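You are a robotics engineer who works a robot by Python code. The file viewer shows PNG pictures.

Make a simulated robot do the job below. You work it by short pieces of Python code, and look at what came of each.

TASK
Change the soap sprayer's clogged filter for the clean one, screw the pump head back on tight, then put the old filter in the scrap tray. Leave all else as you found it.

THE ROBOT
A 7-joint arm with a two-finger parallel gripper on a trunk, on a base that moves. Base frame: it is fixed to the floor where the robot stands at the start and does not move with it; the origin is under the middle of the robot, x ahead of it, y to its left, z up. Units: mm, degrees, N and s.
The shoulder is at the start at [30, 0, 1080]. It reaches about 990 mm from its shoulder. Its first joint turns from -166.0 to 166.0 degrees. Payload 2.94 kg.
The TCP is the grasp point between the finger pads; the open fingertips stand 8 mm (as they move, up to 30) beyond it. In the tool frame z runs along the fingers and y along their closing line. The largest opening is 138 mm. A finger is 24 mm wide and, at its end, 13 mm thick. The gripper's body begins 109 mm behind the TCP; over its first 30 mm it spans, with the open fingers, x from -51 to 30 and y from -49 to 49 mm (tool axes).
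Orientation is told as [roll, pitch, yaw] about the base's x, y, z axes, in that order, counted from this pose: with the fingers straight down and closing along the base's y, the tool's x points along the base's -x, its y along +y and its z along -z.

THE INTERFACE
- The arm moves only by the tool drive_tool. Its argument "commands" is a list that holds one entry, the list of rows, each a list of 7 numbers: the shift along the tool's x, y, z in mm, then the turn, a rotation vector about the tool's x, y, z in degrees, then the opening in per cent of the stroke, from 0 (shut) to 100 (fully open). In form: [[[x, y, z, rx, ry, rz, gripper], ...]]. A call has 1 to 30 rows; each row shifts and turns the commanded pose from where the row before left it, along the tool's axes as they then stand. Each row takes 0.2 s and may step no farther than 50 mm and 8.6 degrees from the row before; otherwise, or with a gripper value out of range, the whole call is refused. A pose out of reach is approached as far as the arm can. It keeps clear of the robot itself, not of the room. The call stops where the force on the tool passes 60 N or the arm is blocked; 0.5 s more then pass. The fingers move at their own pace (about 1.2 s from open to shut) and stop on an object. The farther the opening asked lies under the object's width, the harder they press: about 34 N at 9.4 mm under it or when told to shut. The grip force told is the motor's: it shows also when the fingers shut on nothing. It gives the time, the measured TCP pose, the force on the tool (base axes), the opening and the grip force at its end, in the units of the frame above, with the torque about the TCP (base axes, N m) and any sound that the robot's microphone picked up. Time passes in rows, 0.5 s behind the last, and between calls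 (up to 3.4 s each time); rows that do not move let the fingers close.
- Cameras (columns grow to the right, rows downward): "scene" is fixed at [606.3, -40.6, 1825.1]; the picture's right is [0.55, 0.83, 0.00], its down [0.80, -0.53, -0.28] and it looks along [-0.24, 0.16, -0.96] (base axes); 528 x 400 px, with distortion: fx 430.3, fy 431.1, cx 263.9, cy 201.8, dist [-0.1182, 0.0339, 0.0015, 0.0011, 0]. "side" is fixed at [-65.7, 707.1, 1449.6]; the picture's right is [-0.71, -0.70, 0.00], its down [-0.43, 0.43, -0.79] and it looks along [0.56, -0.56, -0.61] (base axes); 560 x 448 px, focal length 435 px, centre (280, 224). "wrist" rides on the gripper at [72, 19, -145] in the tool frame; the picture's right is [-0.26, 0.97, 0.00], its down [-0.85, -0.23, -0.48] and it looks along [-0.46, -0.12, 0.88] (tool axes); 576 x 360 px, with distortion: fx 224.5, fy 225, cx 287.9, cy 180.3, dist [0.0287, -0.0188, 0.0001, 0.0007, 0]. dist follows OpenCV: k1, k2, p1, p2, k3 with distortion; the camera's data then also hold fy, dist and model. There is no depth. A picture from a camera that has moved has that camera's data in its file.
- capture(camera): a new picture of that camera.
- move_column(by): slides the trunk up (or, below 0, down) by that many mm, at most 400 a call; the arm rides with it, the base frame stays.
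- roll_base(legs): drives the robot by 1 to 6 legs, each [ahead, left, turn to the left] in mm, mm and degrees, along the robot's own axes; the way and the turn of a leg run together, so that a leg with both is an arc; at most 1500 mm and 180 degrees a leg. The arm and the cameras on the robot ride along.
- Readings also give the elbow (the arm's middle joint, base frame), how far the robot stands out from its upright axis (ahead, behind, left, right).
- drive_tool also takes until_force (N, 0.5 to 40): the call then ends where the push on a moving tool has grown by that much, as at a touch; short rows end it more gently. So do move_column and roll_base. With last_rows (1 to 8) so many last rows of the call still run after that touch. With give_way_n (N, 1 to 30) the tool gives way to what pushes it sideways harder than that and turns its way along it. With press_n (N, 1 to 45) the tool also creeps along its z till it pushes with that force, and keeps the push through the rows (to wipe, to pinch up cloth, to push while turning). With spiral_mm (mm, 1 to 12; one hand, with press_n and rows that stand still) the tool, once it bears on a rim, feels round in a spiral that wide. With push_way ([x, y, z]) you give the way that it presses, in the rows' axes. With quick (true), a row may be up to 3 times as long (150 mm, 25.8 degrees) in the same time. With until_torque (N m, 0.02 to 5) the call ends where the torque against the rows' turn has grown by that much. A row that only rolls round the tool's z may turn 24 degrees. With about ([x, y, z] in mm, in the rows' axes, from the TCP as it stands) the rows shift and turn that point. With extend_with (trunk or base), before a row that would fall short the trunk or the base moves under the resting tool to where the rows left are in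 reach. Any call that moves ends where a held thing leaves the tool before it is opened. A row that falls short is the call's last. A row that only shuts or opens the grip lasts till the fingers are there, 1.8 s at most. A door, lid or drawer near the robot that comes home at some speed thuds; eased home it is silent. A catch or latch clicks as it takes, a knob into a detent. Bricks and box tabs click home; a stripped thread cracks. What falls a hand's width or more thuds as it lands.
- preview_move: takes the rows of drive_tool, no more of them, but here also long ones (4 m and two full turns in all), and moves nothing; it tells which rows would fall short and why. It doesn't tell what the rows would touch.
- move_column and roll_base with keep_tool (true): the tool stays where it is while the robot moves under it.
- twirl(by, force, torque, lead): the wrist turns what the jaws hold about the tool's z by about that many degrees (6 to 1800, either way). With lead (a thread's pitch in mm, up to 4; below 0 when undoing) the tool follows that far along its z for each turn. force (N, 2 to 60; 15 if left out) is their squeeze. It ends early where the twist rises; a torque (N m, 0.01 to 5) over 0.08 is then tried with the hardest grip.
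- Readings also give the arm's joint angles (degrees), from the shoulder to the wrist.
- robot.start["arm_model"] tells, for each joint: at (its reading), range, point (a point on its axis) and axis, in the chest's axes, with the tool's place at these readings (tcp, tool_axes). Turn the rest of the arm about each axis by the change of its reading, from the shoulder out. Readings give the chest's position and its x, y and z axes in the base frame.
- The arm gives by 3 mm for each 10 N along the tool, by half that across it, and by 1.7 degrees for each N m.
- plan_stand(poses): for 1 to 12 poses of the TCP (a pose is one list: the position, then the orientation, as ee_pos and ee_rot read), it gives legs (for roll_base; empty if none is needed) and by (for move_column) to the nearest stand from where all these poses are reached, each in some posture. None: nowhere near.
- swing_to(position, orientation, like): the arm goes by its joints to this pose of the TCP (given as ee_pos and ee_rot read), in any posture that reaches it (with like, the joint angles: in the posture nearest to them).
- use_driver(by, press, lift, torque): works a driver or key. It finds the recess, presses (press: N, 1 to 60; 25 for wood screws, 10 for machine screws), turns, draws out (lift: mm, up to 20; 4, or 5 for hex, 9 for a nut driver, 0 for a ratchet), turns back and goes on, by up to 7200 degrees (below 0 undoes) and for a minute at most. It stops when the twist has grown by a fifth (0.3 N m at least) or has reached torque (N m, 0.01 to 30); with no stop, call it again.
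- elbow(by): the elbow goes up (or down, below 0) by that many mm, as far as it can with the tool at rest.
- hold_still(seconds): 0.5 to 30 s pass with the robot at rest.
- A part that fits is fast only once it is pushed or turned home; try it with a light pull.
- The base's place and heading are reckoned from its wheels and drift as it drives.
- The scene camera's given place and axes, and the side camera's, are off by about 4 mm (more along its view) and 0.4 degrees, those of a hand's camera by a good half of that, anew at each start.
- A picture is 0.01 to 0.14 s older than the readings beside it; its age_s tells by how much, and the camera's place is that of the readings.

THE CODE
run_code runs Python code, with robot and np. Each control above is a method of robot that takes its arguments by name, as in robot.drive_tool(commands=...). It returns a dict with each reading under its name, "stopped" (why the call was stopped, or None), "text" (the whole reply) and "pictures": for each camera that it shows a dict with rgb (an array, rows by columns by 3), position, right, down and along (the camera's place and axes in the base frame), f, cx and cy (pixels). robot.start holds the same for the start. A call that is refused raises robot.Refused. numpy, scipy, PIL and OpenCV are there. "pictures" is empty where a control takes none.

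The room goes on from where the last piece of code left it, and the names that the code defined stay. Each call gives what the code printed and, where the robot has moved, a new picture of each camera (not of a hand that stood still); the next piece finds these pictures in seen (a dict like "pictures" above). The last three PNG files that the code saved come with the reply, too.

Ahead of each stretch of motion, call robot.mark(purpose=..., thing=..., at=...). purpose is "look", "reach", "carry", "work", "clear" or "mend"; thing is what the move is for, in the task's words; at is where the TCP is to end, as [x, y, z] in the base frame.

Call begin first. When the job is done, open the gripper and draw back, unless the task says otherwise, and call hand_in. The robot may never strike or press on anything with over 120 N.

Request:
begin()

```text
The code runs in /workdir/runs/start0.
time_s: 0.0
ee_pos: [362.8, -236.6, 1144.1]
ee_rot: [-0.1, 0.1, 0.0]
ft_force: [0.9, 0.2, 0.0]
wrist_torque: [0.06, 0.0, -0.02]
opening: 138.0
grip_force: 0.0
joint angles: [11.5, 3.9, -25.4, 95.3, 1.7, 81.1, -37.1]
elbow: [78.7, -24.4, 1437.0]
trunk travel left (down, up): [-300.0, 154.0]
robot x, y, heading: [-0.6, -0.2, -0.1]
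stands out: [413.0, 283.0, 283.0, 329.0]
chest position: [1.2, -0.1, 1078.9]
chest axes: [[1.0, 0.0, 0.0], [0.0, 1.0, 0.0], [0.0, 0.0, 1.0]]
at 0 s; pictures: scene, wrist, side
```

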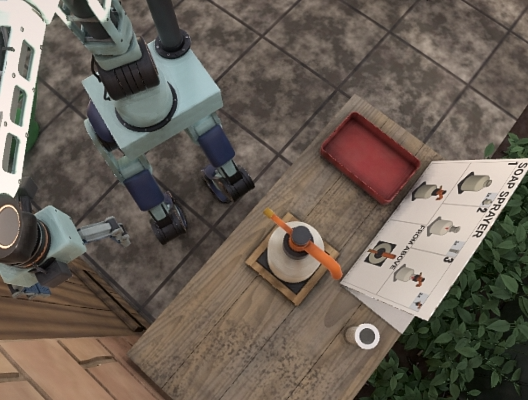

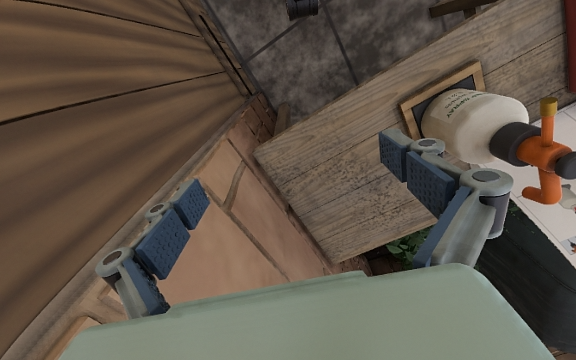

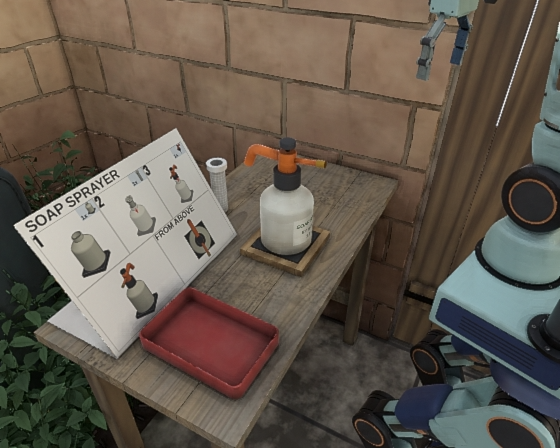

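```python
from PIL import Image
import cv2, json
print(robot.start.keys())
for k,v in robot.start.items():
    if k not in('pictures',): print(k, v)
for c,p in robot.start['pictures'].items():
    print(c,{k:v for k,v in p.items() if k!='rgb'})
def crop(p,box,s,name):
    im=Image.fromarray(p['rgb'] if isinstance(p,dict) else p).crop(box)
    im=im.resize((int(im.width*s),int(im.height*s)),Image.BICUBIC); im.save(name)
P=robot.start['pictures']
crop(P['side'],(0,110,260,370),4.5,'a.png')
crop(P['scene'],(330,140,528,360),5,'b.png')
crop(P['side'],(190,120,350,290),6,'c.png')
```

```text
dict_keys(['stopped', 'text', 'time_s', 'ee_pos', 'ee_rot', 'ft_force', 'wrist_torque', 'opening', 'grip_force', 'joint angles', 'elbow', 'trunk travel left (down, up)', 'robot x, y, heading', 'stands out', 'chest position', 'chest axes', 'pictures', 'arm_model'])
stopped None
text time_s: 0.0
ee_pos: [362.8, -236.6, 1144.1]
ee_rot: [-0.1, 0.1, 0.0]
ft_force: [0.9, 0.2, 0.0]
wrist_torque: [0.06, 0.0, -0.02]
opening: 138.0
grip_force: 0.0
joint angles: [11.5, 3.9, -25.4, 95.3, 1.7, 81.1, -37.1]
elbow: [78.7, -24.4, 1437.0]
trunk travel left (down, up): [-300.0, 154.0]
robot x, y, heading: [-0.6, -0.2, -0.1]
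stands out: [413.0, 283.0, 283.0, 329.0]
chest position: [1.2, -0.1, 1078.9]
chest axes: [[1.0, 0.0, 0.0], [0.0, 1.0, 0.0], [0.0, 0.0, 1.0]]
time_s 0.0
ee_pos [362.8, -236.6, 1144.1]
ee_rot [-0.1, 0.1, 0.0]
ft_force [0.9, 0.2, 0.0]
wrist_torque [0.06, 0.0, -0.02]
opening 138.0
grip_force 0.0
joint angles [11.5, 3.9, -25.4, 95.3, 1.7, 81.1, -37.1]
elbow [78.7, -24.4, 1437.0]
trunk travel left (down, up) [-300.0, 154.0]
robot x, y, heading [-0.6, -0.2, -0.1]
stands out [413.0, 283.0, 283.0, 329.0]
chest position [1.2, -0.1, 1078.9]
chest axes [[1.0, 0.0, 0.0], [0.0, 1.0, 0.0], [0.0, 0.0, 1.0]]
arm_model {'at': [11.48, 3.93, -25.36, 95.31, 1.71, 81.14, -37.06], 'range': [[-164.0, 164.0], [-84.0, 118.0], [-147.0, 147.0], [2.0, 147.0], [-164.0, 164.0], [-115.0, 115.0], [-172.0, 172.0]], 'point': [[30.0, 0.0, -140.0], [30.0, 0.0, 0.0], [37.3, -1.5, 107.7], [81.5, -25.4, 357.0], [174.6, -94.5, 373.6], [362.3, -236.2, 336.9], [362.3, -236.1, 266.9]], 'axis': [[0.0, 0.0, -1.0], [0.199, 0.98, 0.0], [0.0672, -0.0136, 0.9976], [0.5986, 0.8005, -0.0294], [0.7886, -0.5954, -0.1539], [0.6026, 0.7981, 0.0001], [0.0001, 0.0, -1.0]], 'slides': [False, False, False, False, False, False, False], 'tcp': [362.3, -236.1, 64.9], 'tool_axes': [[-1.0, -0.0001, -0.0001], [-0.0001, 1.0, 0.0], [0.0001, 0.0, -1.0]]}
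scene {'position': array([ 606.3,  -40.6, 1825.1]), 'right': array([0.5507, 0.8347, 0.    ]), 'down': array([ 0.8001, -0.5279, -0.285 ]), 'along': array([-0.2378,  0.1569, -0.9585]), 'f': 430.3, 'cx': 263.9, 'cy': 201.8, 'fy': 431.1, 'dist': array([-0.1182,  0.0339,  0.0015,  0.0011,  0.    ]), 'model': 'radial', 'age_s': 0.066}
wrist {'position': array([ 290. , -216.2, 1290.8]), 'right': array([2.613e-01, 9.653e-01, 8.000e-04]), 'down': array([ 0.8492, -0.2303,  0.4751]), 'along': array([ 0.4588, -0.1234, -0.88  ]), 'f': 224.5, 'cx': 287.9, 'cy': 180.3, 'fy': 225.0, 'dist': array([ 0.0287, -0.0188,  0.0001,  0.0007,  0.    ]), 'model': 'radial', 'age_s': 0.043}
side {'position': array([ -65.7,  707.1, 1449.6]), 'right': array([-0.7106, -0.7036,  0.    ]), 'down': array([-0.4275,  0.4317, -0.7943]), 'along': array([ 0.5589, -0.5644, -0.6075]), 'f': 435.0, 'cx': 280.0, 'cy': 224.0, 'age_s': 0.062}
at 0 s; pictures: a.png, b.png, c.png
```

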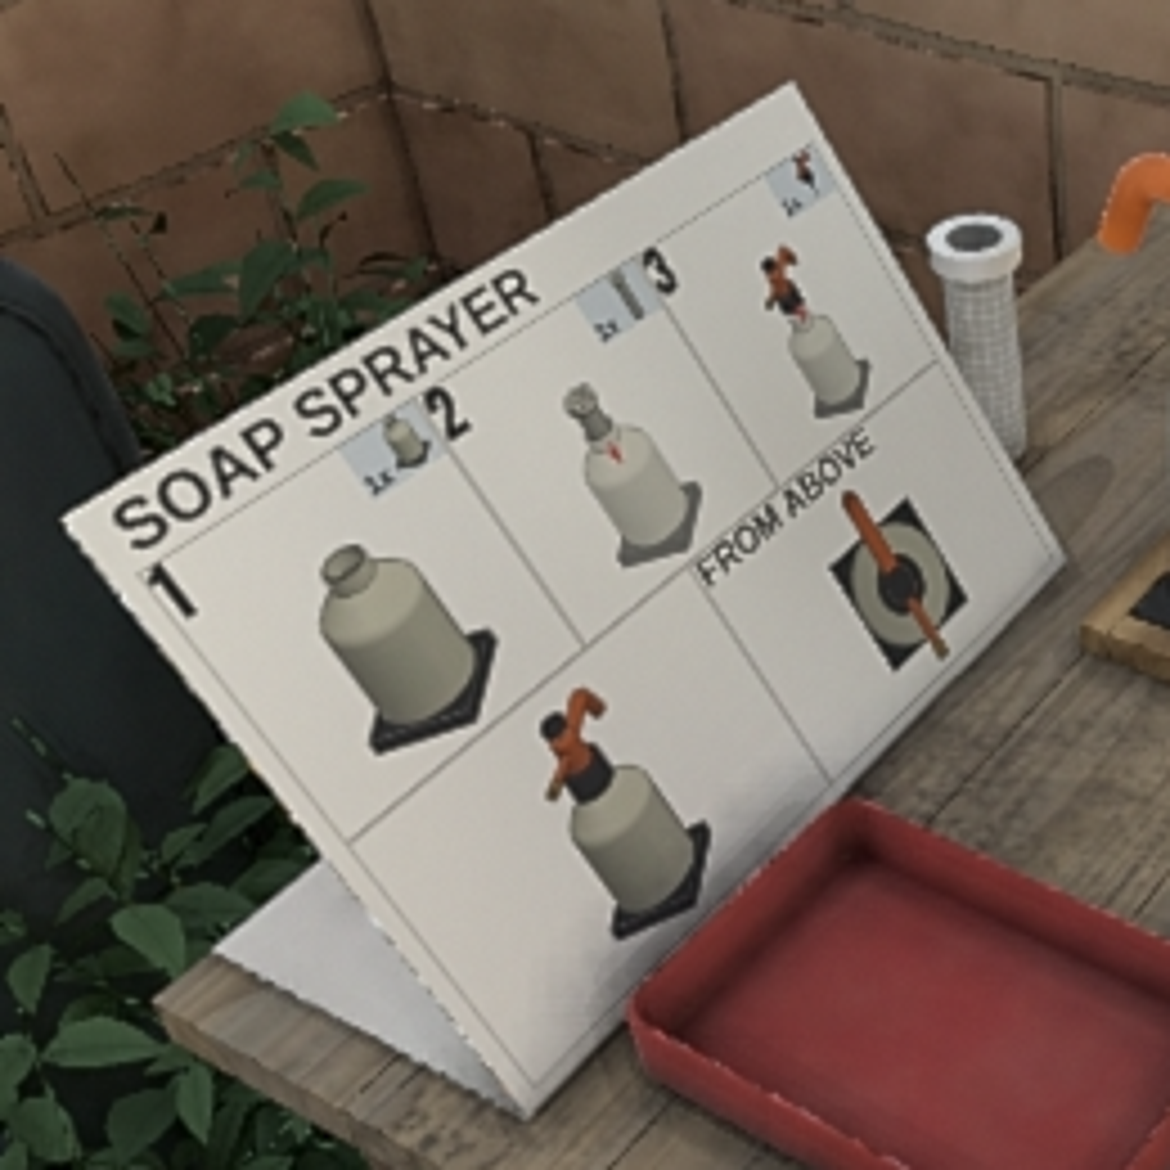

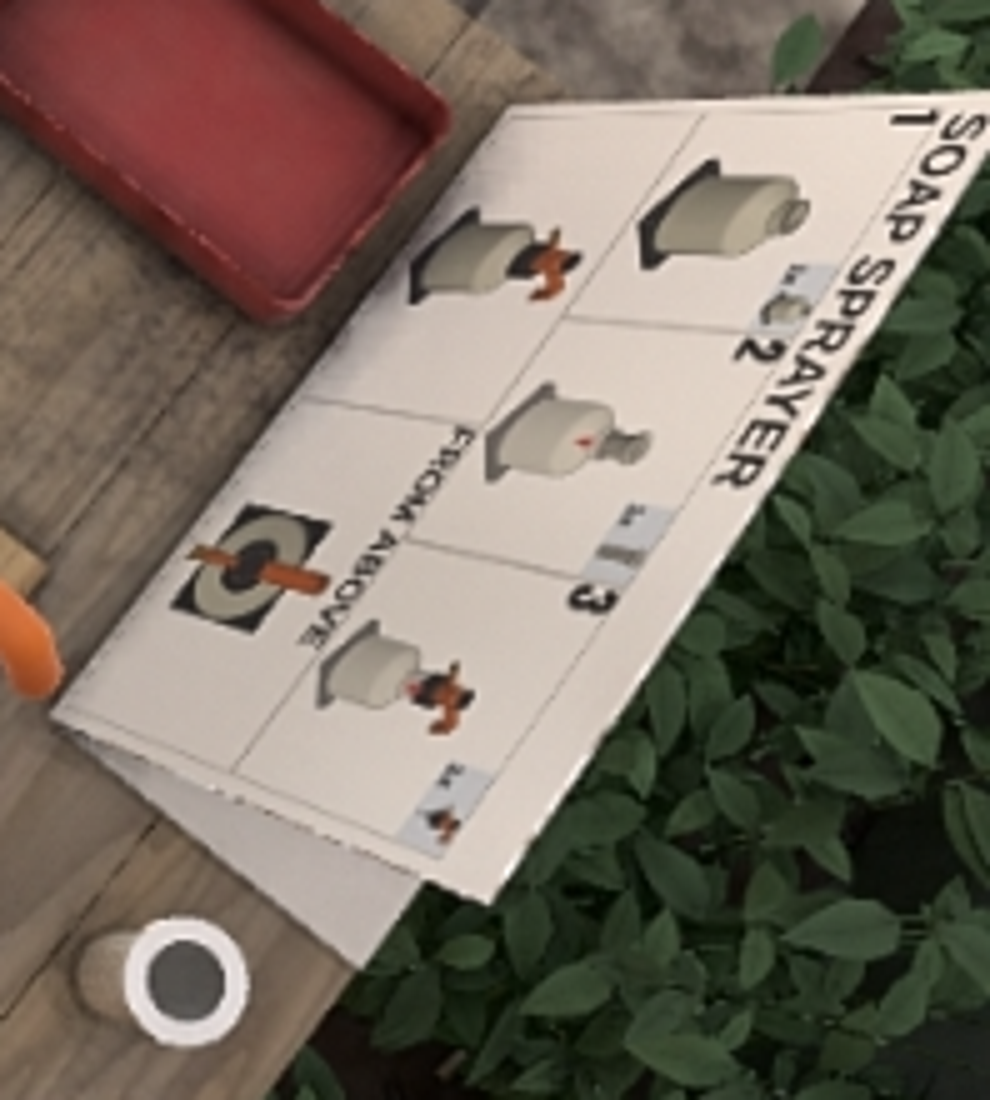

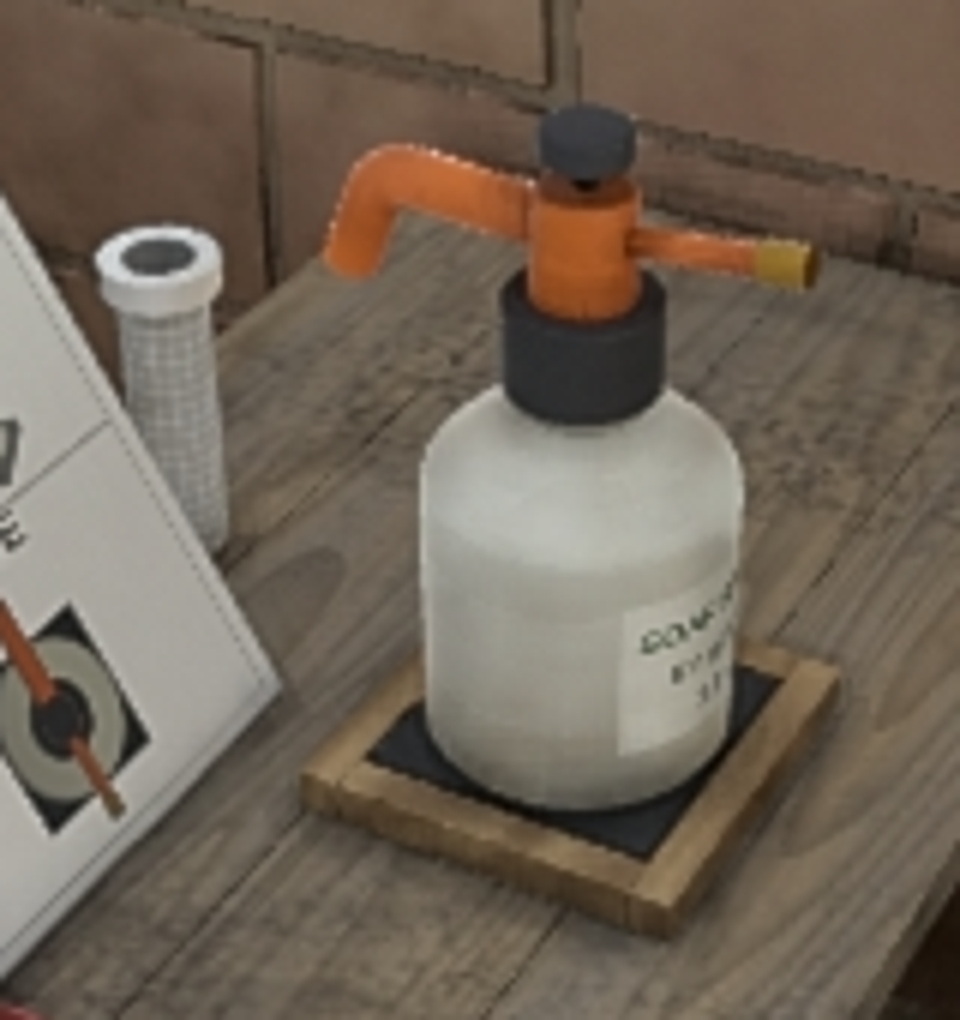

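```python
from scipy.spatial.transform import Rotation as Rot
from scipy.optimize import least_squares
from PIL import ImageDraw
def Kd(p):
    K=np.array([[p['f'],0,p['cx']],[0,p.get('fy',p['f']),p['cy']],[0,0,1.]])
    d=np.array(p.get('dist',np.zeros(5)),float)
    return K,d
def Rc(p): return np.array([p['right'],p['down'],p['along']],float)
def ray(p,u,v):
    K,d=Kd(p)
    n=cv2.undistortPointsIter(np.array([[[u,v]]],float),K,d,None,None,(3,100,1e-10))[0,0]
    r=Rc(p).T@np.array([n[0],n[1],1.]); return np.array(p['position'],float), r/np.linalg.norm(r)
def proj(p,X):
    K,d=Kd(p); X=np.atleast_2d(np.array(X,float))
    c=(X-p['position'])@Rc(p).T
    return cv2.projectPoints(c,np.zeros(3),np.zeros(3),K,d)[0][:,0,:]
def onz(p,u,v,z):
    o,r=ray(p,u,v); return o+r*(z-o[2])/r[2]
def tri(obs):
    A=np.zeros((3,3));b=np.zeros(3);L=[]
    for p,u,v in obs:
        o,r=ray(p,u,v);M=np.eye(3)-np.outer(r,r);A+=M;b+=M@o;L.append((o,M))
    X=np.linalg.solve(A,b)
    return X.round(1),[round(float(np.linalg.norm(M@(X-o))),1) for o,M in L]
def zoom(p,box,s,name,pts=None,lines=None,grid=10,gain=1.0):
    a=p['rgb'] if isinstance(p,dict) else p
    if gain!=1: a=np.clip(255*(a/255.)**(1/gain),0,255).astype(np.uint8)
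    im=Image.fromarray(a).crop(box)
    im=im.resize((int(im.width*s),int(im.height*s)),Image.BICUBIC)
    d=ImageDraw.Draw(im)
    f=lambda u,v:((u+.5-box[0])*s,(v+.5-box[1])*s)
    if grid:
        for u in range((box[0]//grid+1)*grid,box[2],grid):
            x,_=f(u,0); d.line([x,0,x,8],fill=(255,255,0)); d.text((x+2,8),str(u),fill=(255,255,0))
        for v in range((box[1]//grid+1)*grid,box[3],grid):
            _,y=f(0,v); d.line([0,y,8,y],fill=(255,255,0)); d.text((10,y-5),str(v),fill=(255,255,0))
    for q in (pts if pts is not None else []):
        x,y=f(*q); d.ellipse([x-2,y-2,x+2,y+2],fill=(0,255,0))
    for l in (lines or []):
        d.line([f(*q) for q in l],fill=(0,255,255),width=1)
    im.save(name)
def circ(c,r,n=48):
    t=np.linspace(0,2*np.pi,n+1); return np.array(c,float)+np.c_[r*np.cos(t),r*np.sin(t),0*t]
zoom(P['scene'],(240,195,390,360),7,'a.png')
zoom(P['wrist'],(390,40,576,230),6,'b.png')
zoom(P['side'],(235,130,335,230),10,'c.png')
```

```text
at 0 s; pictures: a.png, b.png, c.png
```

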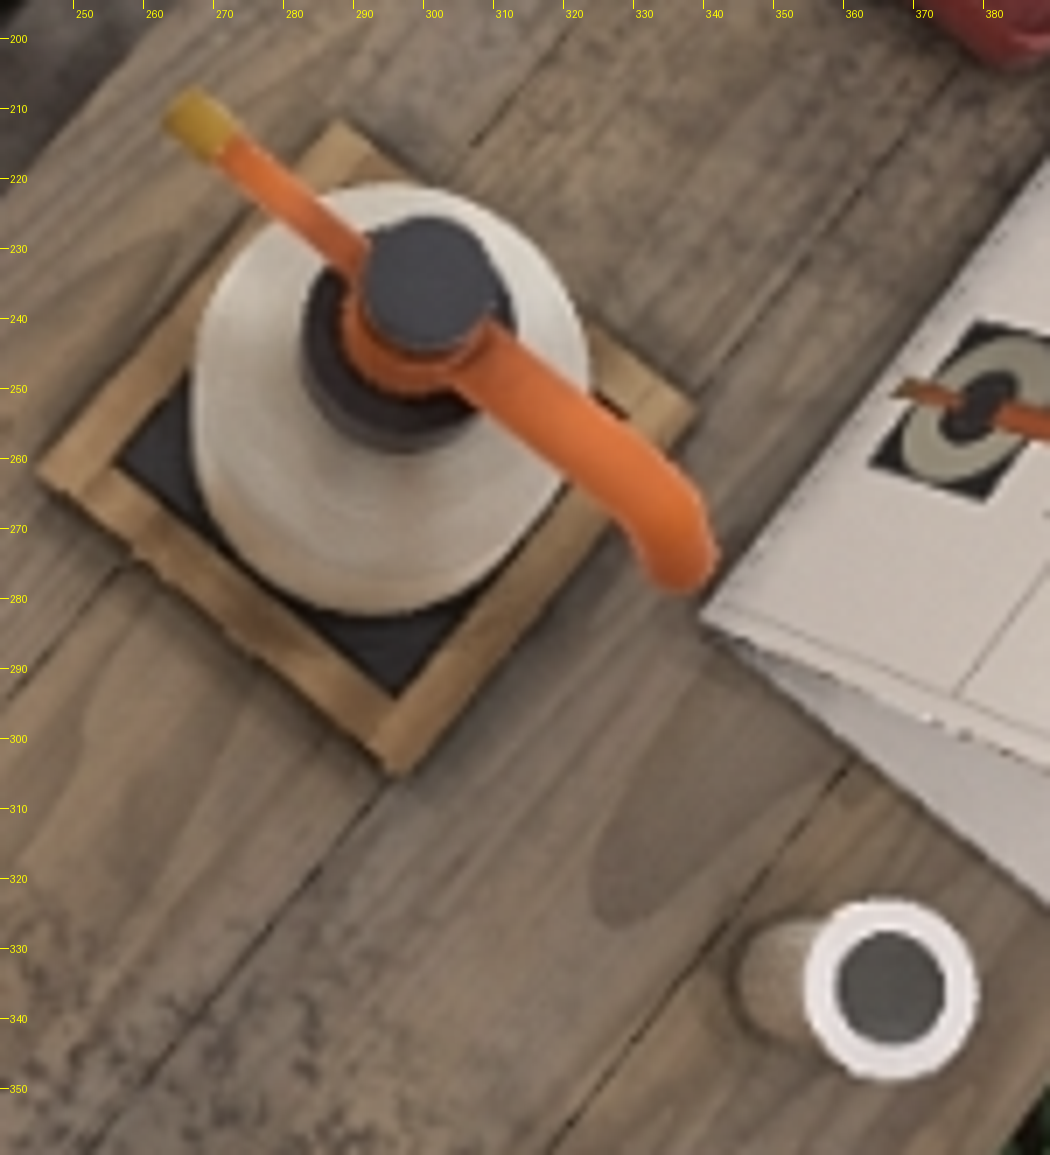

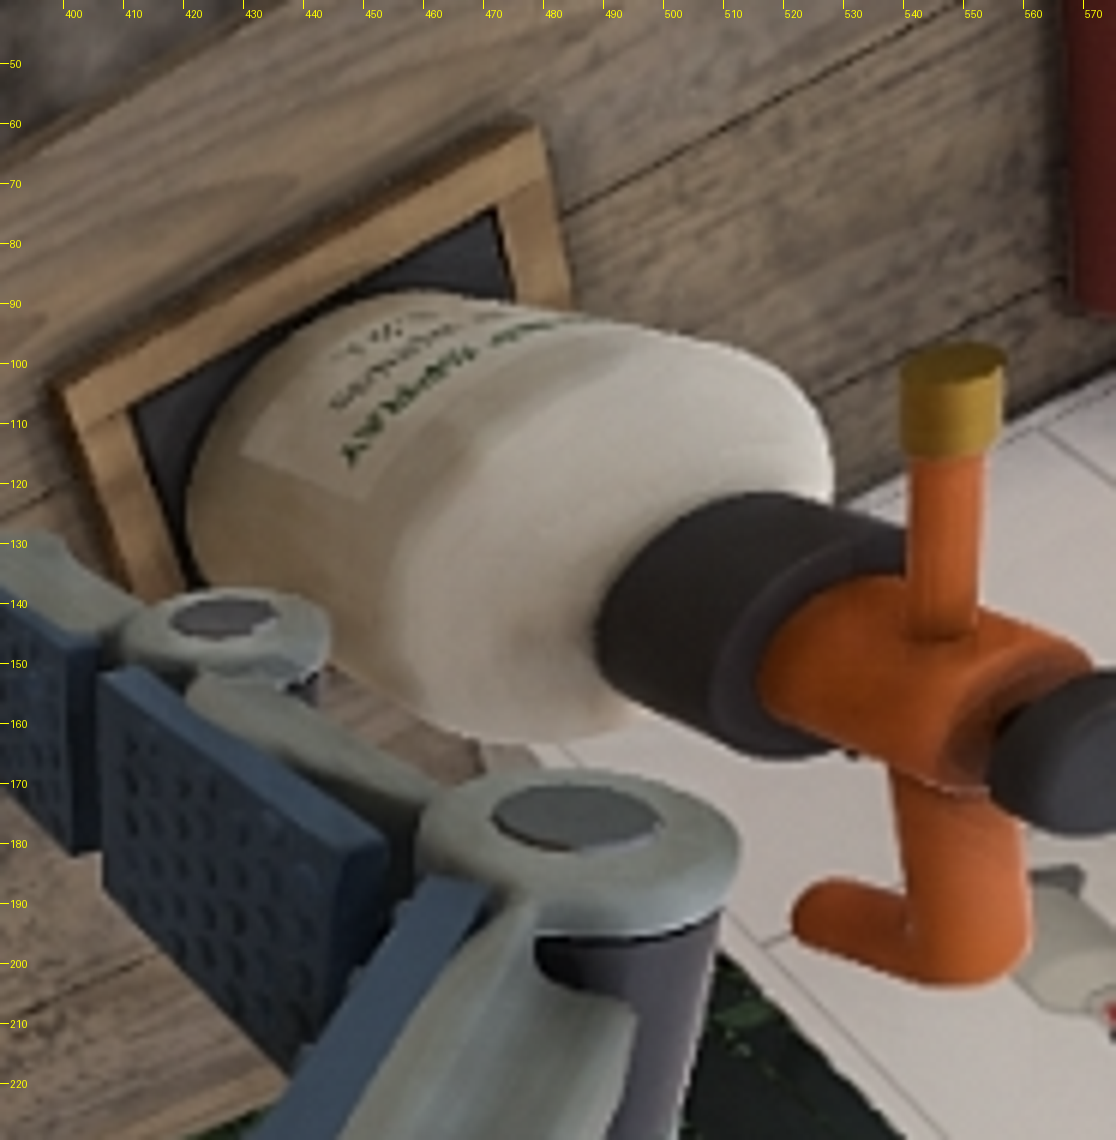

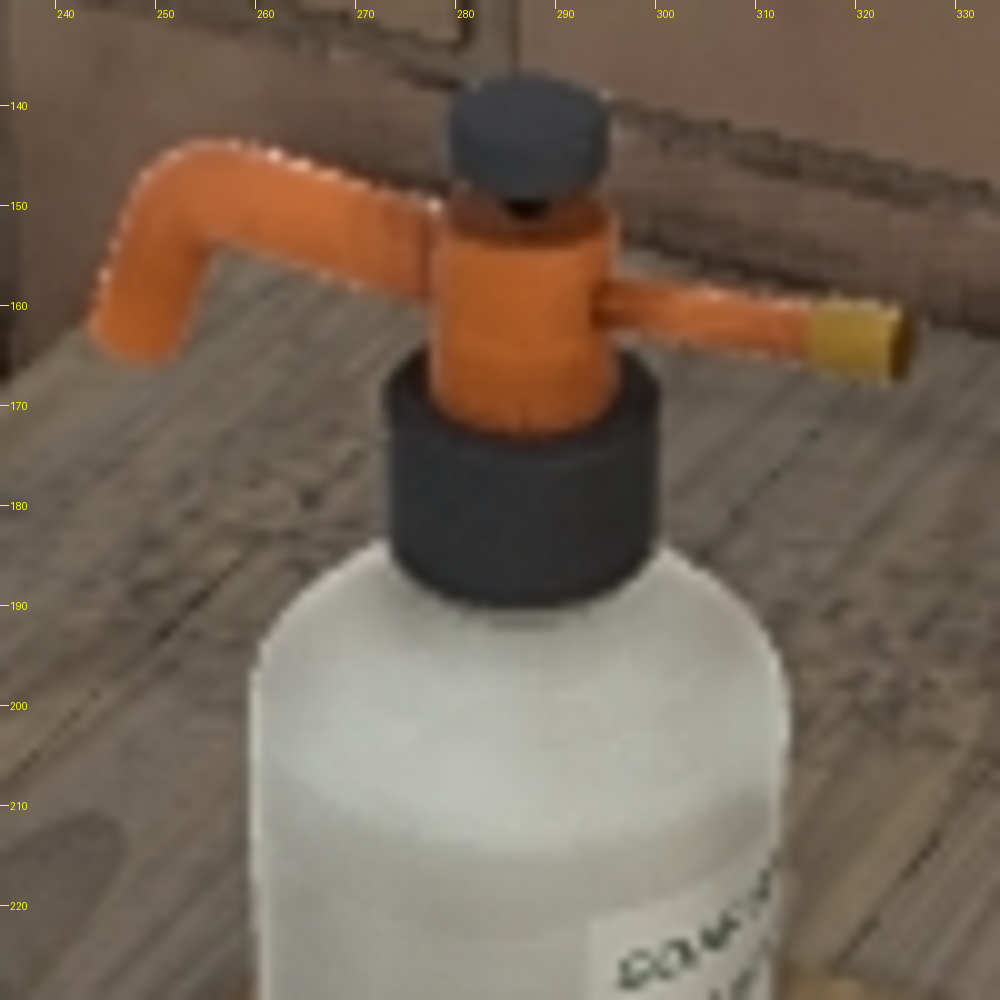

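```python
S,D,W=P['scene'],P['side'],P['wrist']
print('knob top',tri([(S,300.6,234.5),(D,287.2,141.2)]))
print('nozzle brass',tri([(S,267.8,212.3),(D,320,163.3),(W,548,106.5)]))
print('filter top',tri([(S,366.8,335.6),(D,216.2,162.2)]))
zoom(D,(200,145,340,290),8,'a.png')
zoom(D,(25,260,300,448),4,'b.png',grid=20)
zoom(S,(110,80,450,400),3.4,'c.png',grid=20)
```

```text
knob top (array([ 502.3,  111.2, 1036.8]), [0.8, 0.8])
nozzle brass (array([ 427.2,   87.2, 1001.6]), [3.1, 4.4, 4.1])
filter top (array([736.3, 129. , 902. ]), [0.7, 0.7])
at 0 s; pictures: a.png, b.png, c.png
```

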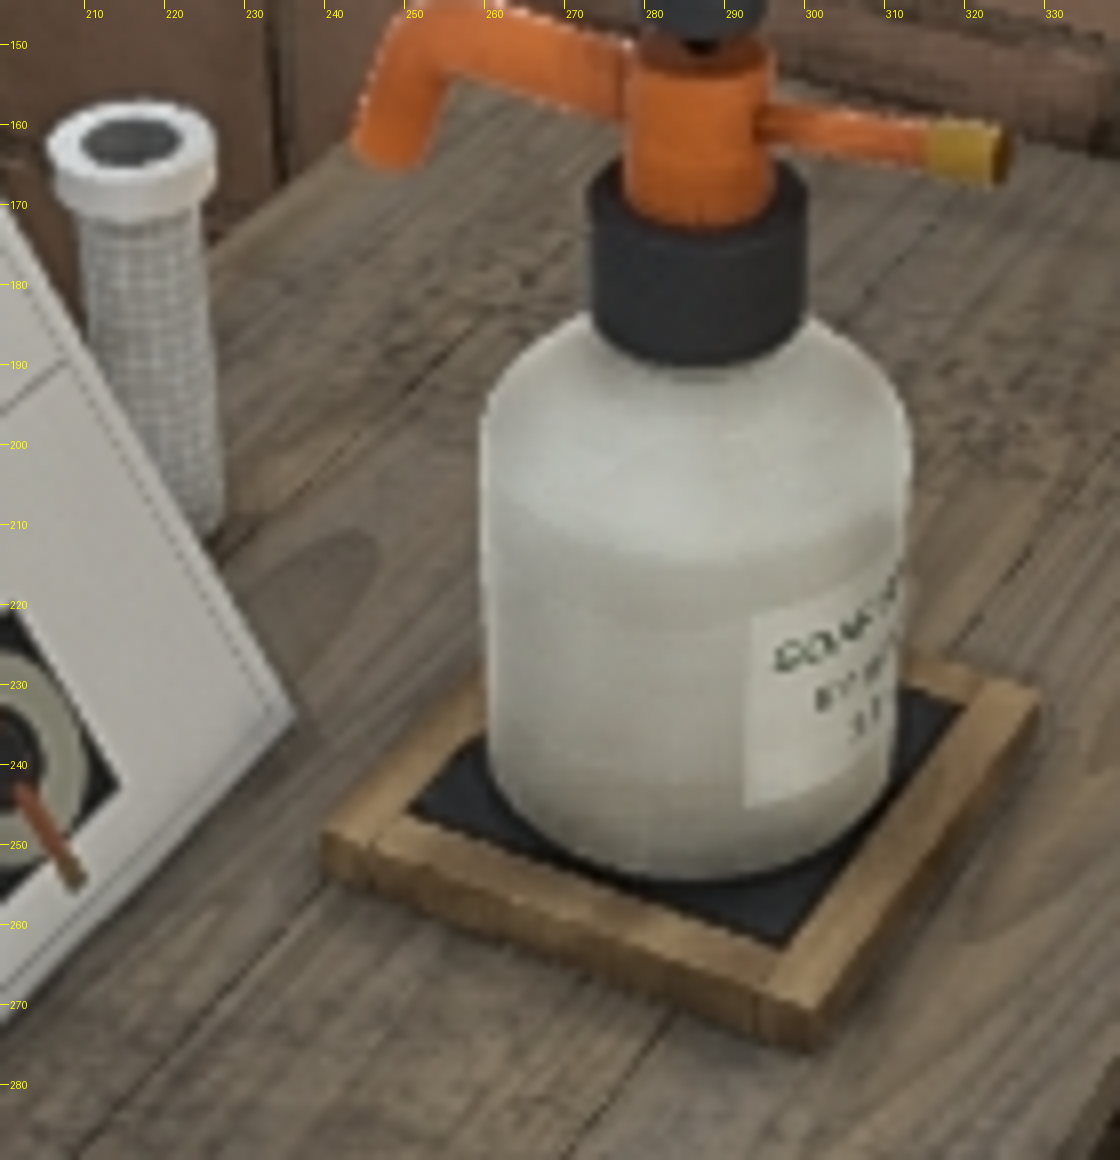

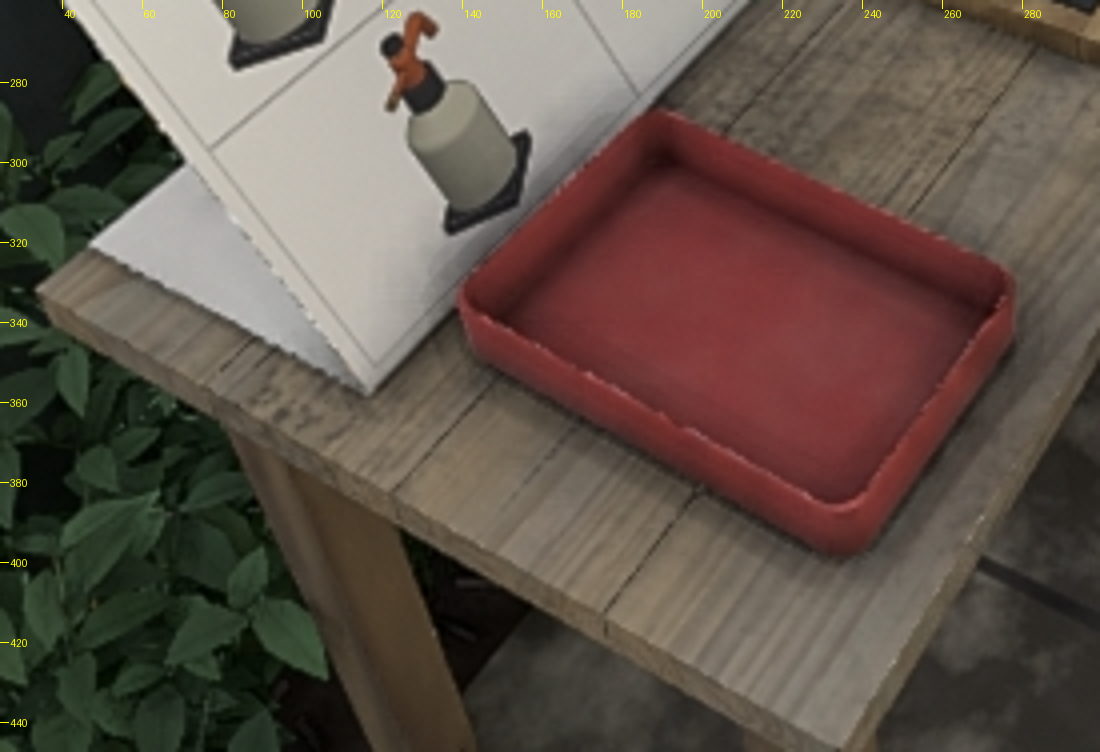

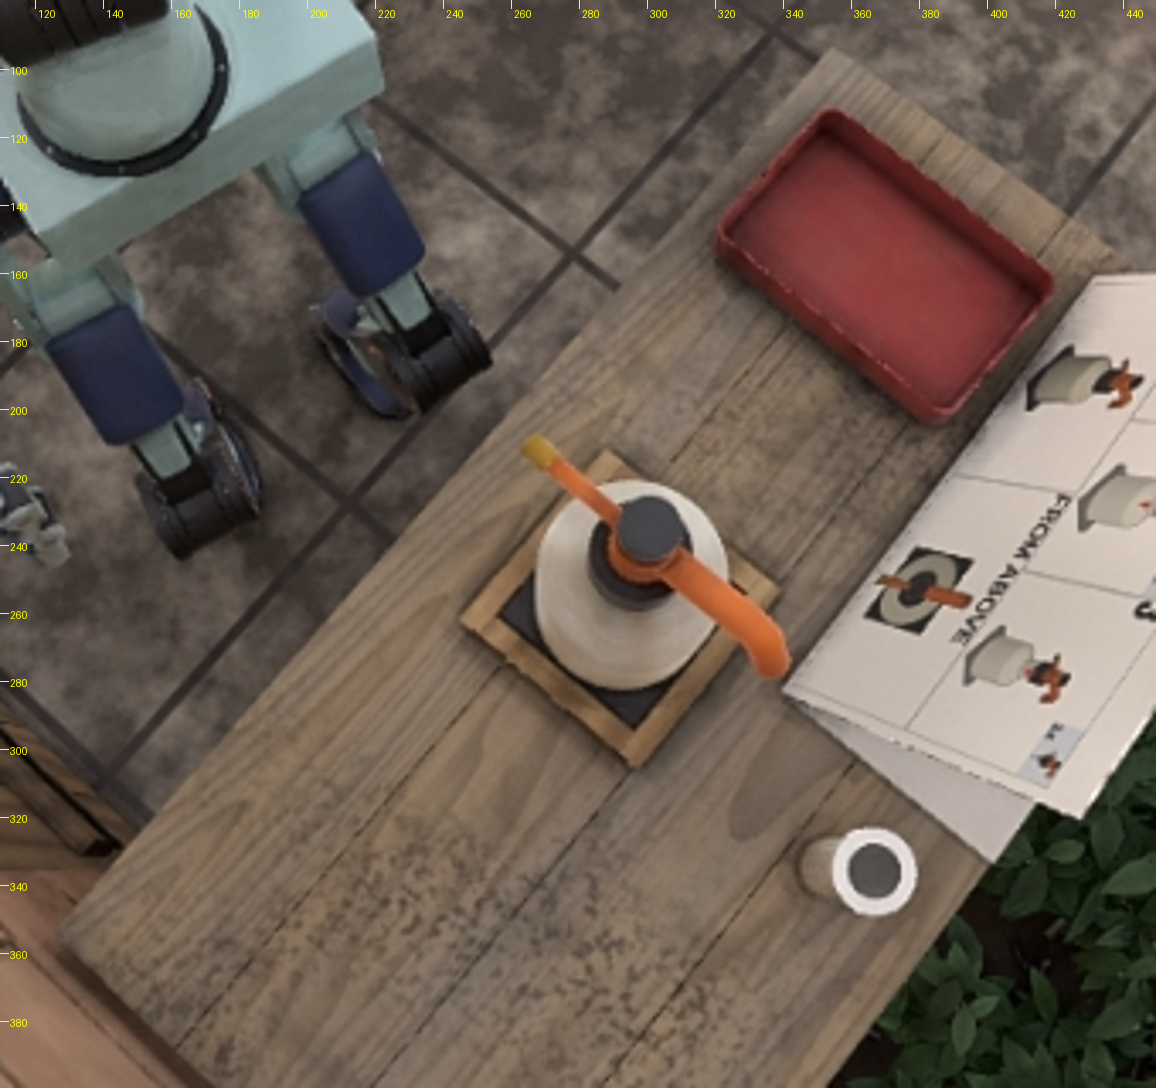

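```python
pts={
'frame A(top, -x +y)':[(S,288,211.3),(D,301.3,271.3),(W,479,60.3)],
'frame B(+x +y)':[(S,338.7,252.7),(D,239.3,248.8)],
'frame D(-x -y)':[(S,244.5,261.3),(D,329.5,231.3),(W,399.5,104.5)],
'inner D':[(S,256,260.3),(D,320,232.5),(W,411,107.5)],
'inner A':[(D,297,263),(W,472,73.8)],
'card low corner':[(S,339.5,282.3),(D,236.3,233.5)],
'card low corner 2':[(S,431.5,160.8),(D,117,357)],
'card top corner':[(S,427.7,320.3),(D,176.2,128)],
'card base corner':[(D,47,320.5)],
'tray c1':[(S,354,111.5),(D,234,386)],
'tray c2':[(S,320.3,149),(D,278,329)],
'tray c3':[(S,384.5,203),(D,189.5,286.5)],
'tray c4':[(S,419.3,163),(D,138.7,334)],
'handle tip':[(S,336.5,274),(D,248.3,162),(W,527,192)],
'table corner':[(S,127,355),(W,253.5,150)],
}
for k,o in pts.items():
    if len(o)>1: print(k,tri(o))
zoom(D,(330,140,560,448),3,'a.png',grid=20)
zoom(W,(200,0,576,280),3,'b.png',grid=20)
```

```text
frame A(top, -x +y) (array([399.8, 165.8, 766.7]), [4.3, 3.8, 5.5])
frame B(+x +y) (array([557.2, 214.7, 772.2]), [0.9, 0.9])
frame D(-x -y) (array([446.9,   5.8, 765.7]), [3.3, 5.2, 5.3])
inner D (array([459.8,  29.7, 767.9]), [3.8, 4.3, 5.6])
inner A (array([424.5, 150.9, 766.8]), [4.8, 4.8])
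card low corner (array([616.7, 174.9, 762.9]), [0.0, 0.0])
card low corner 2 (array([494.8, 572.2, 764.9]), [1.5, 1.5])
card top corner (array([ 761.1,  216.3, 1017.4]), [3.1, 3.1])
tray c1 (array([275.1, 469.1, 799.2]), [1.4, 1.4])
tray c2 (array([311.6, 330.8, 792. ]), [0.5, 0.5])
tray c3 (array([521. , 381.9, 792.2]), [1.4, 1.4])
tray c4 (array([485.7, 523.8, 795.8]), [0.1, 0.1])
handle tip (array([599.3, 136.8, 955.6]), [3.8, 3.8, 5.1])
table corner (array([ 474.8, -362. ,  718. ]), [0.0, 0.0])
at 0 s; pictures: a.png, b.png
```

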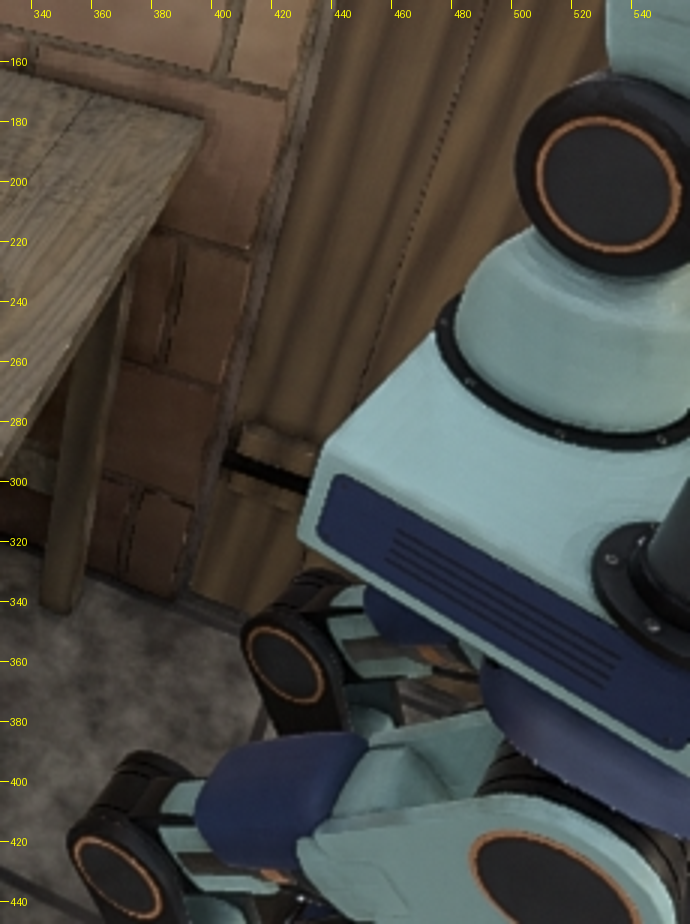

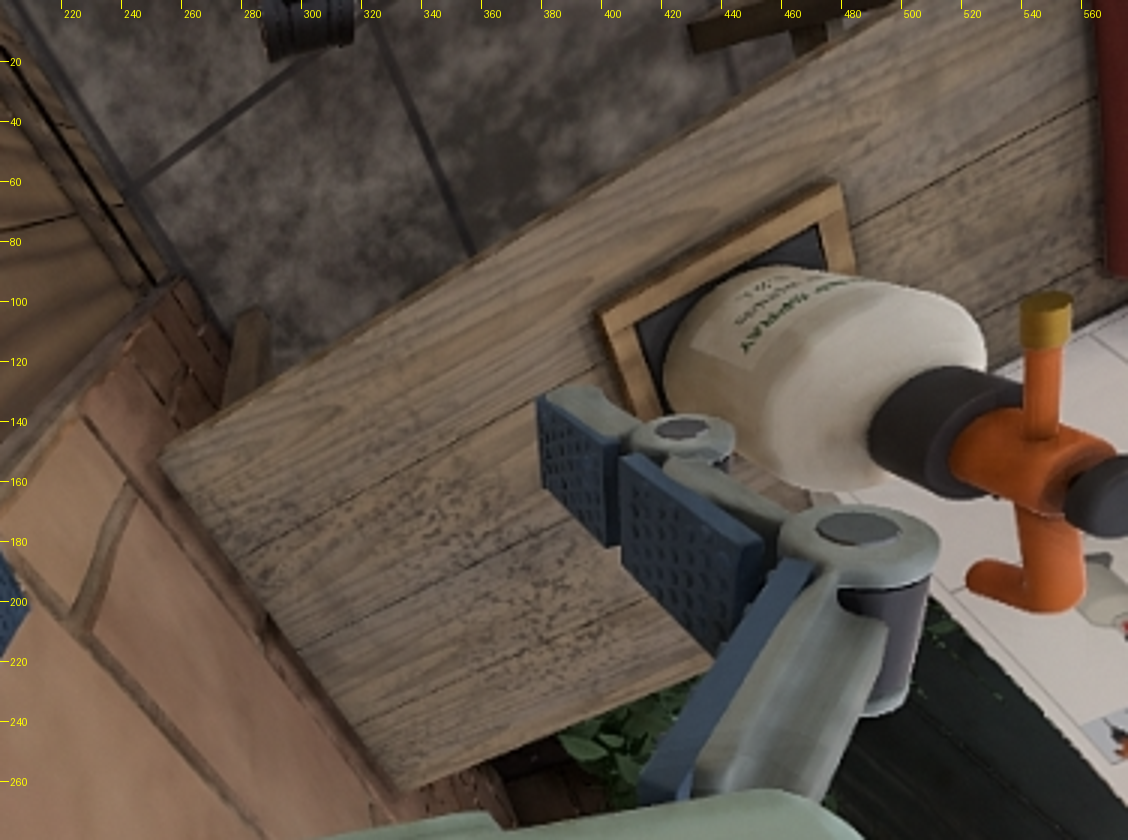

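```python
R0=np.array([[-1,0,0],[0,1,0],[0,0,-1.]])
def Rt(rpy): return Rot.from_euler('xyz',rpy,degrees=True).as_matrix()@R0
def totool(r,X): return Rt(r['ee_rot']).T@(np.array(X)-np.array(r['ee_pos']))
st=robot.start
Rw=Rt(st['ee_rot'])
print(totool(st,W['position']), Rc(W)@Rw)
def on_tool_plane(r,p,u,v,axis,val):
    o,d=ray(p,u,v); R=Rt(r['ee_rot']); o=R.T@(o-np.array(r['ee_pos'])); d=R.T@d
    return (o+d*(val-o[axis])/d[axis]).round(1)
zoom(W,(360,110,530,290),6,'a.png',gain=1.4)
zoom(W,(80,160,230,330),6,'b.png',gain=1.4)
# rectified card
c=np.array([[11,225],[176.2,128],[236.3,233.5],[117,357]],np.float32)
c[0]=[13.3,224.5]
H=cv2.getPerspectiveTransform(c,np.array([[0,0],[1260,0],[1260,890],[0,890]],np.float32))
a=cv2.warpPerspective(D['rgb'],H,(1260,890),flags=cv2.INTER_CUBIC)
Image.fromarray(a).save('c.png')
```

```text
[  73.05592879   20.14415141 -146.60809811] [[-0.26129821  0.96529634 -0.00294082]
 [-0.8483695  -0.23113144 -0.47617873]
 [-0.46033519 -0.12186532  0.87941194]]
at 0 s; pictures: a.png, b.png, c.png
```

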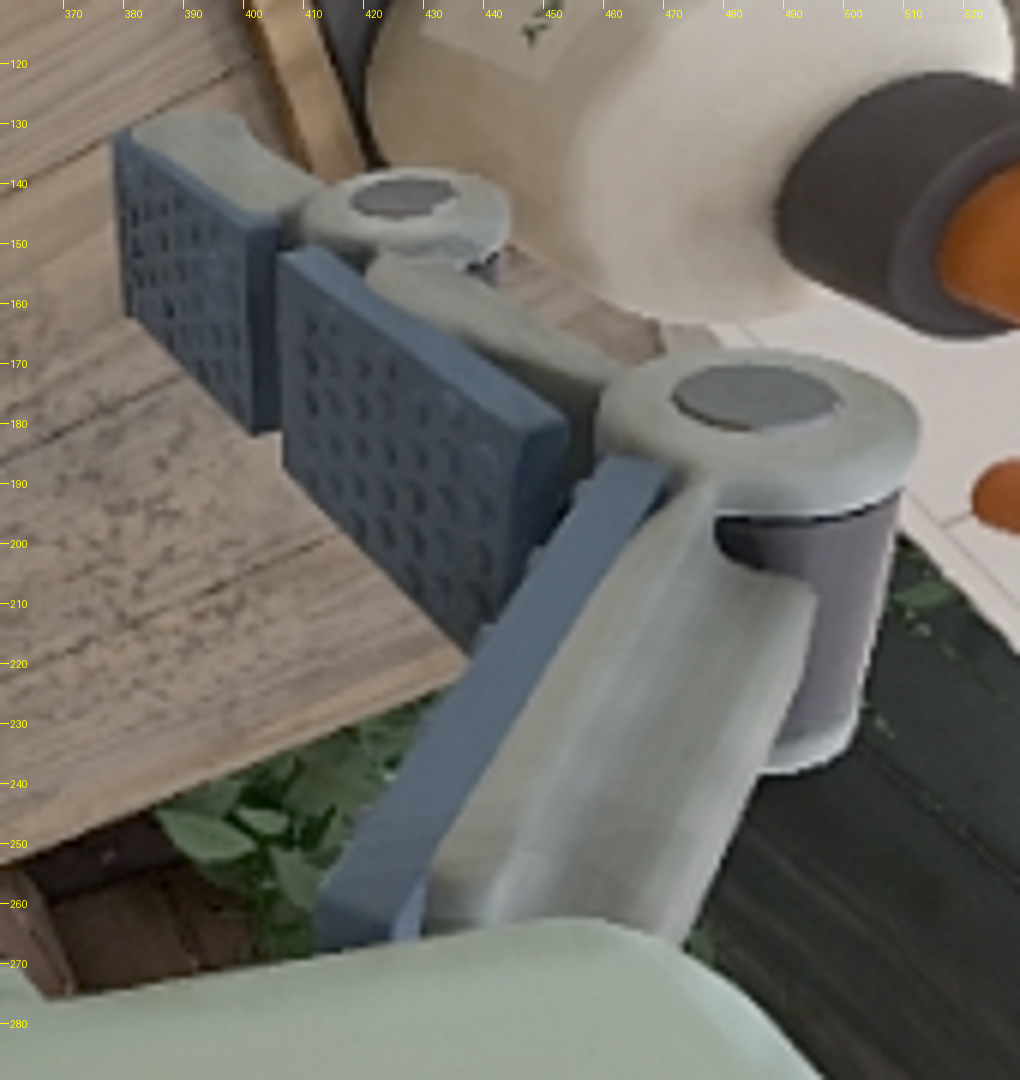

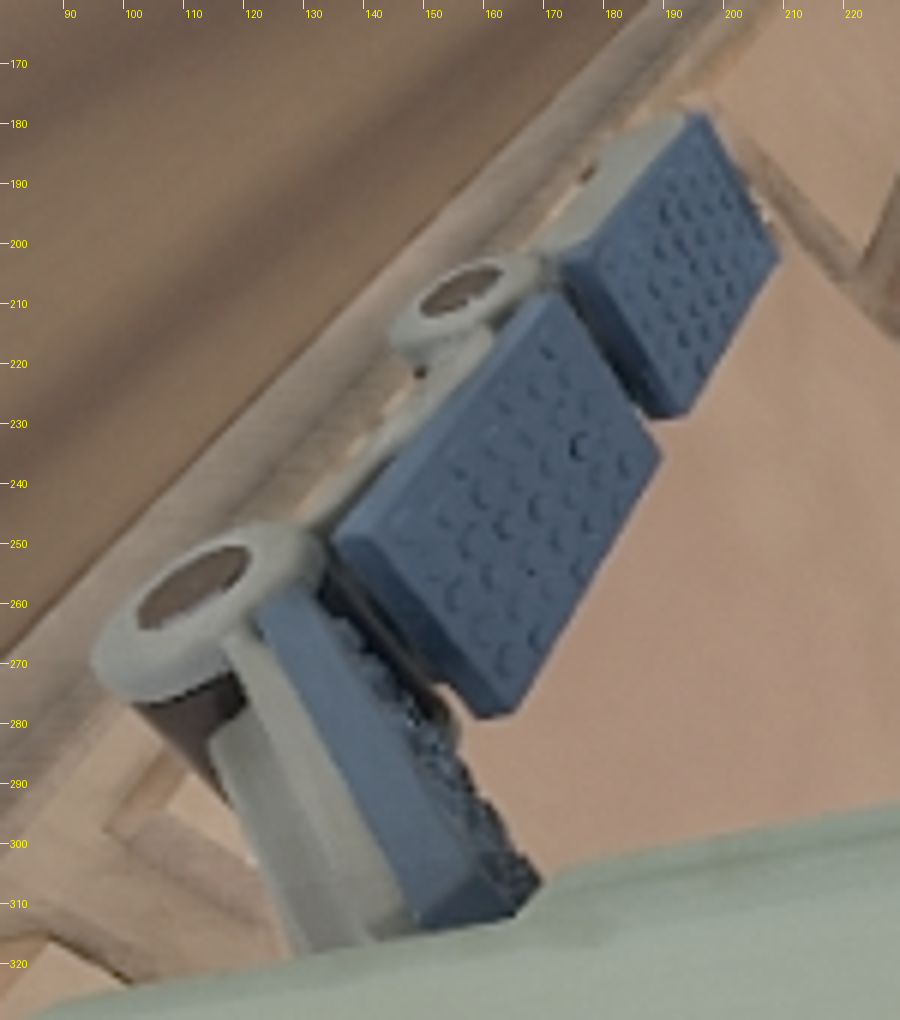

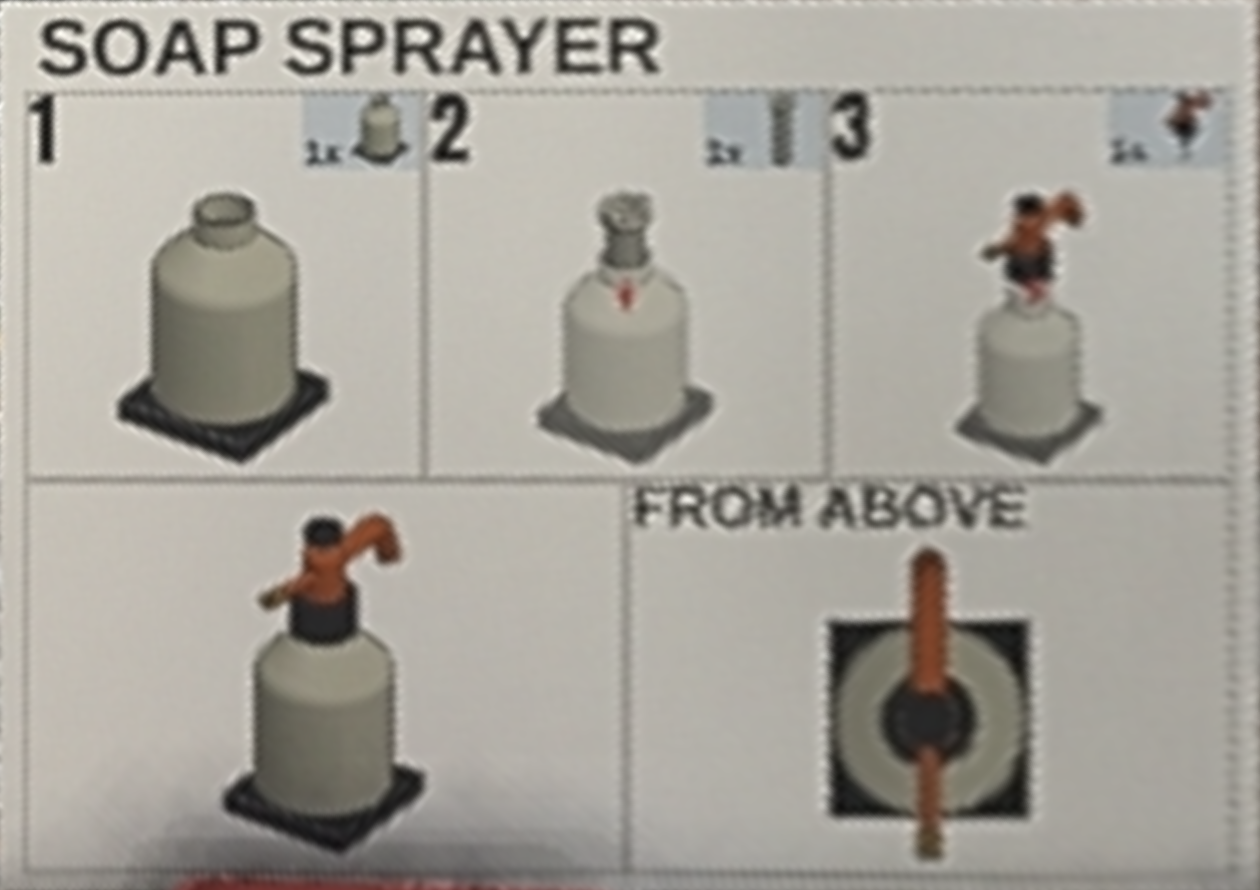

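```python
def cap(c,n=1):
    ps=[robot.capture(camera=c)['pictures'][c] for i in range(n)]
    p=dict(ps[-1]); p['rgb']=np.mean([q['rgb'].astype(float) for q in ps],0).round().astype(np.uint8); return p
S0=cap('scene',5); D0=cap('side',5); W0=cap('wrist',3)
print(W0['position'],W0['right'],W0['down'],W0['along'])
a=cv2.warpPerspective(D0['rgb'],H,(1260,890),flags=cv2.INTER_LANCZOS4)[80:480,830:1240]
c2=np.array([[531,157],[427.7,320.3],[339.5,282.3],[431.5,160.8]],np.float32)
H2=cv2.getPerspectiveTransform(c2,np.array([[0,0],[1260,0],[1260,890],[0,890]],np.float32))
b=cv2.warpPerspective(S0['rgb'],H2,(1260,890),flags=cv2.INTER_LANCZOS4)[80:480,830:1240]
Image.fromarray(np.hstack([a,b])).resize((1230,600),Image.BICUBIC).save('a.png')
for n,(u,v),y in [('R tip near',(378.3,132),69),('R tip far',(380,162),69),('R pad1 base near',(400,146.5),69),('R pad1 base far',(401.5,182),69),('R pad2 base near',(446,181),69),
   ('L tip near',(197.5,178.5),-69),('L tip far',(209.5,202),-69),('L pad1 base near',(177.5,201.5),-69),('L pad1 base far',(194,228),-69),('L pad2 base near',(142,249),-69),('L pad2 base far',(165,278),-69)]:
    print(n,on_tool_plane(st,W,u,v,1,y))
```

```text
[ 290.  -216.2 1290.8] [2.613e-01 9.653e-01 8.000e-04] [ 0.8492 -0.2303  0.4751] [ 0.4588 -0.1234 -0.88  ]
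R tip near [13.3 69.   5.9]
R tip far [-10.7  69.    7.4]
R pad1 base near [ 15.2  69.  -28.1]
R pad1 base far [ -7.8  69.  -28.4]
R pad2 base near [ 15.8  69.  -68.8]
L tip near [ 11.8 -69.    8.8]
L tip far [-10.6 -69.    8.3]
L pad1 base near [ 13.4 -69.  -25.6]
L pad1 base far [ -9.5 -69.  -25.1]
L pad2 base near [ 13.  -69.  -65.9]
L pad2 base far [ -8.7 -69.  -65.8]
at 0 s; pictures: a.png
```

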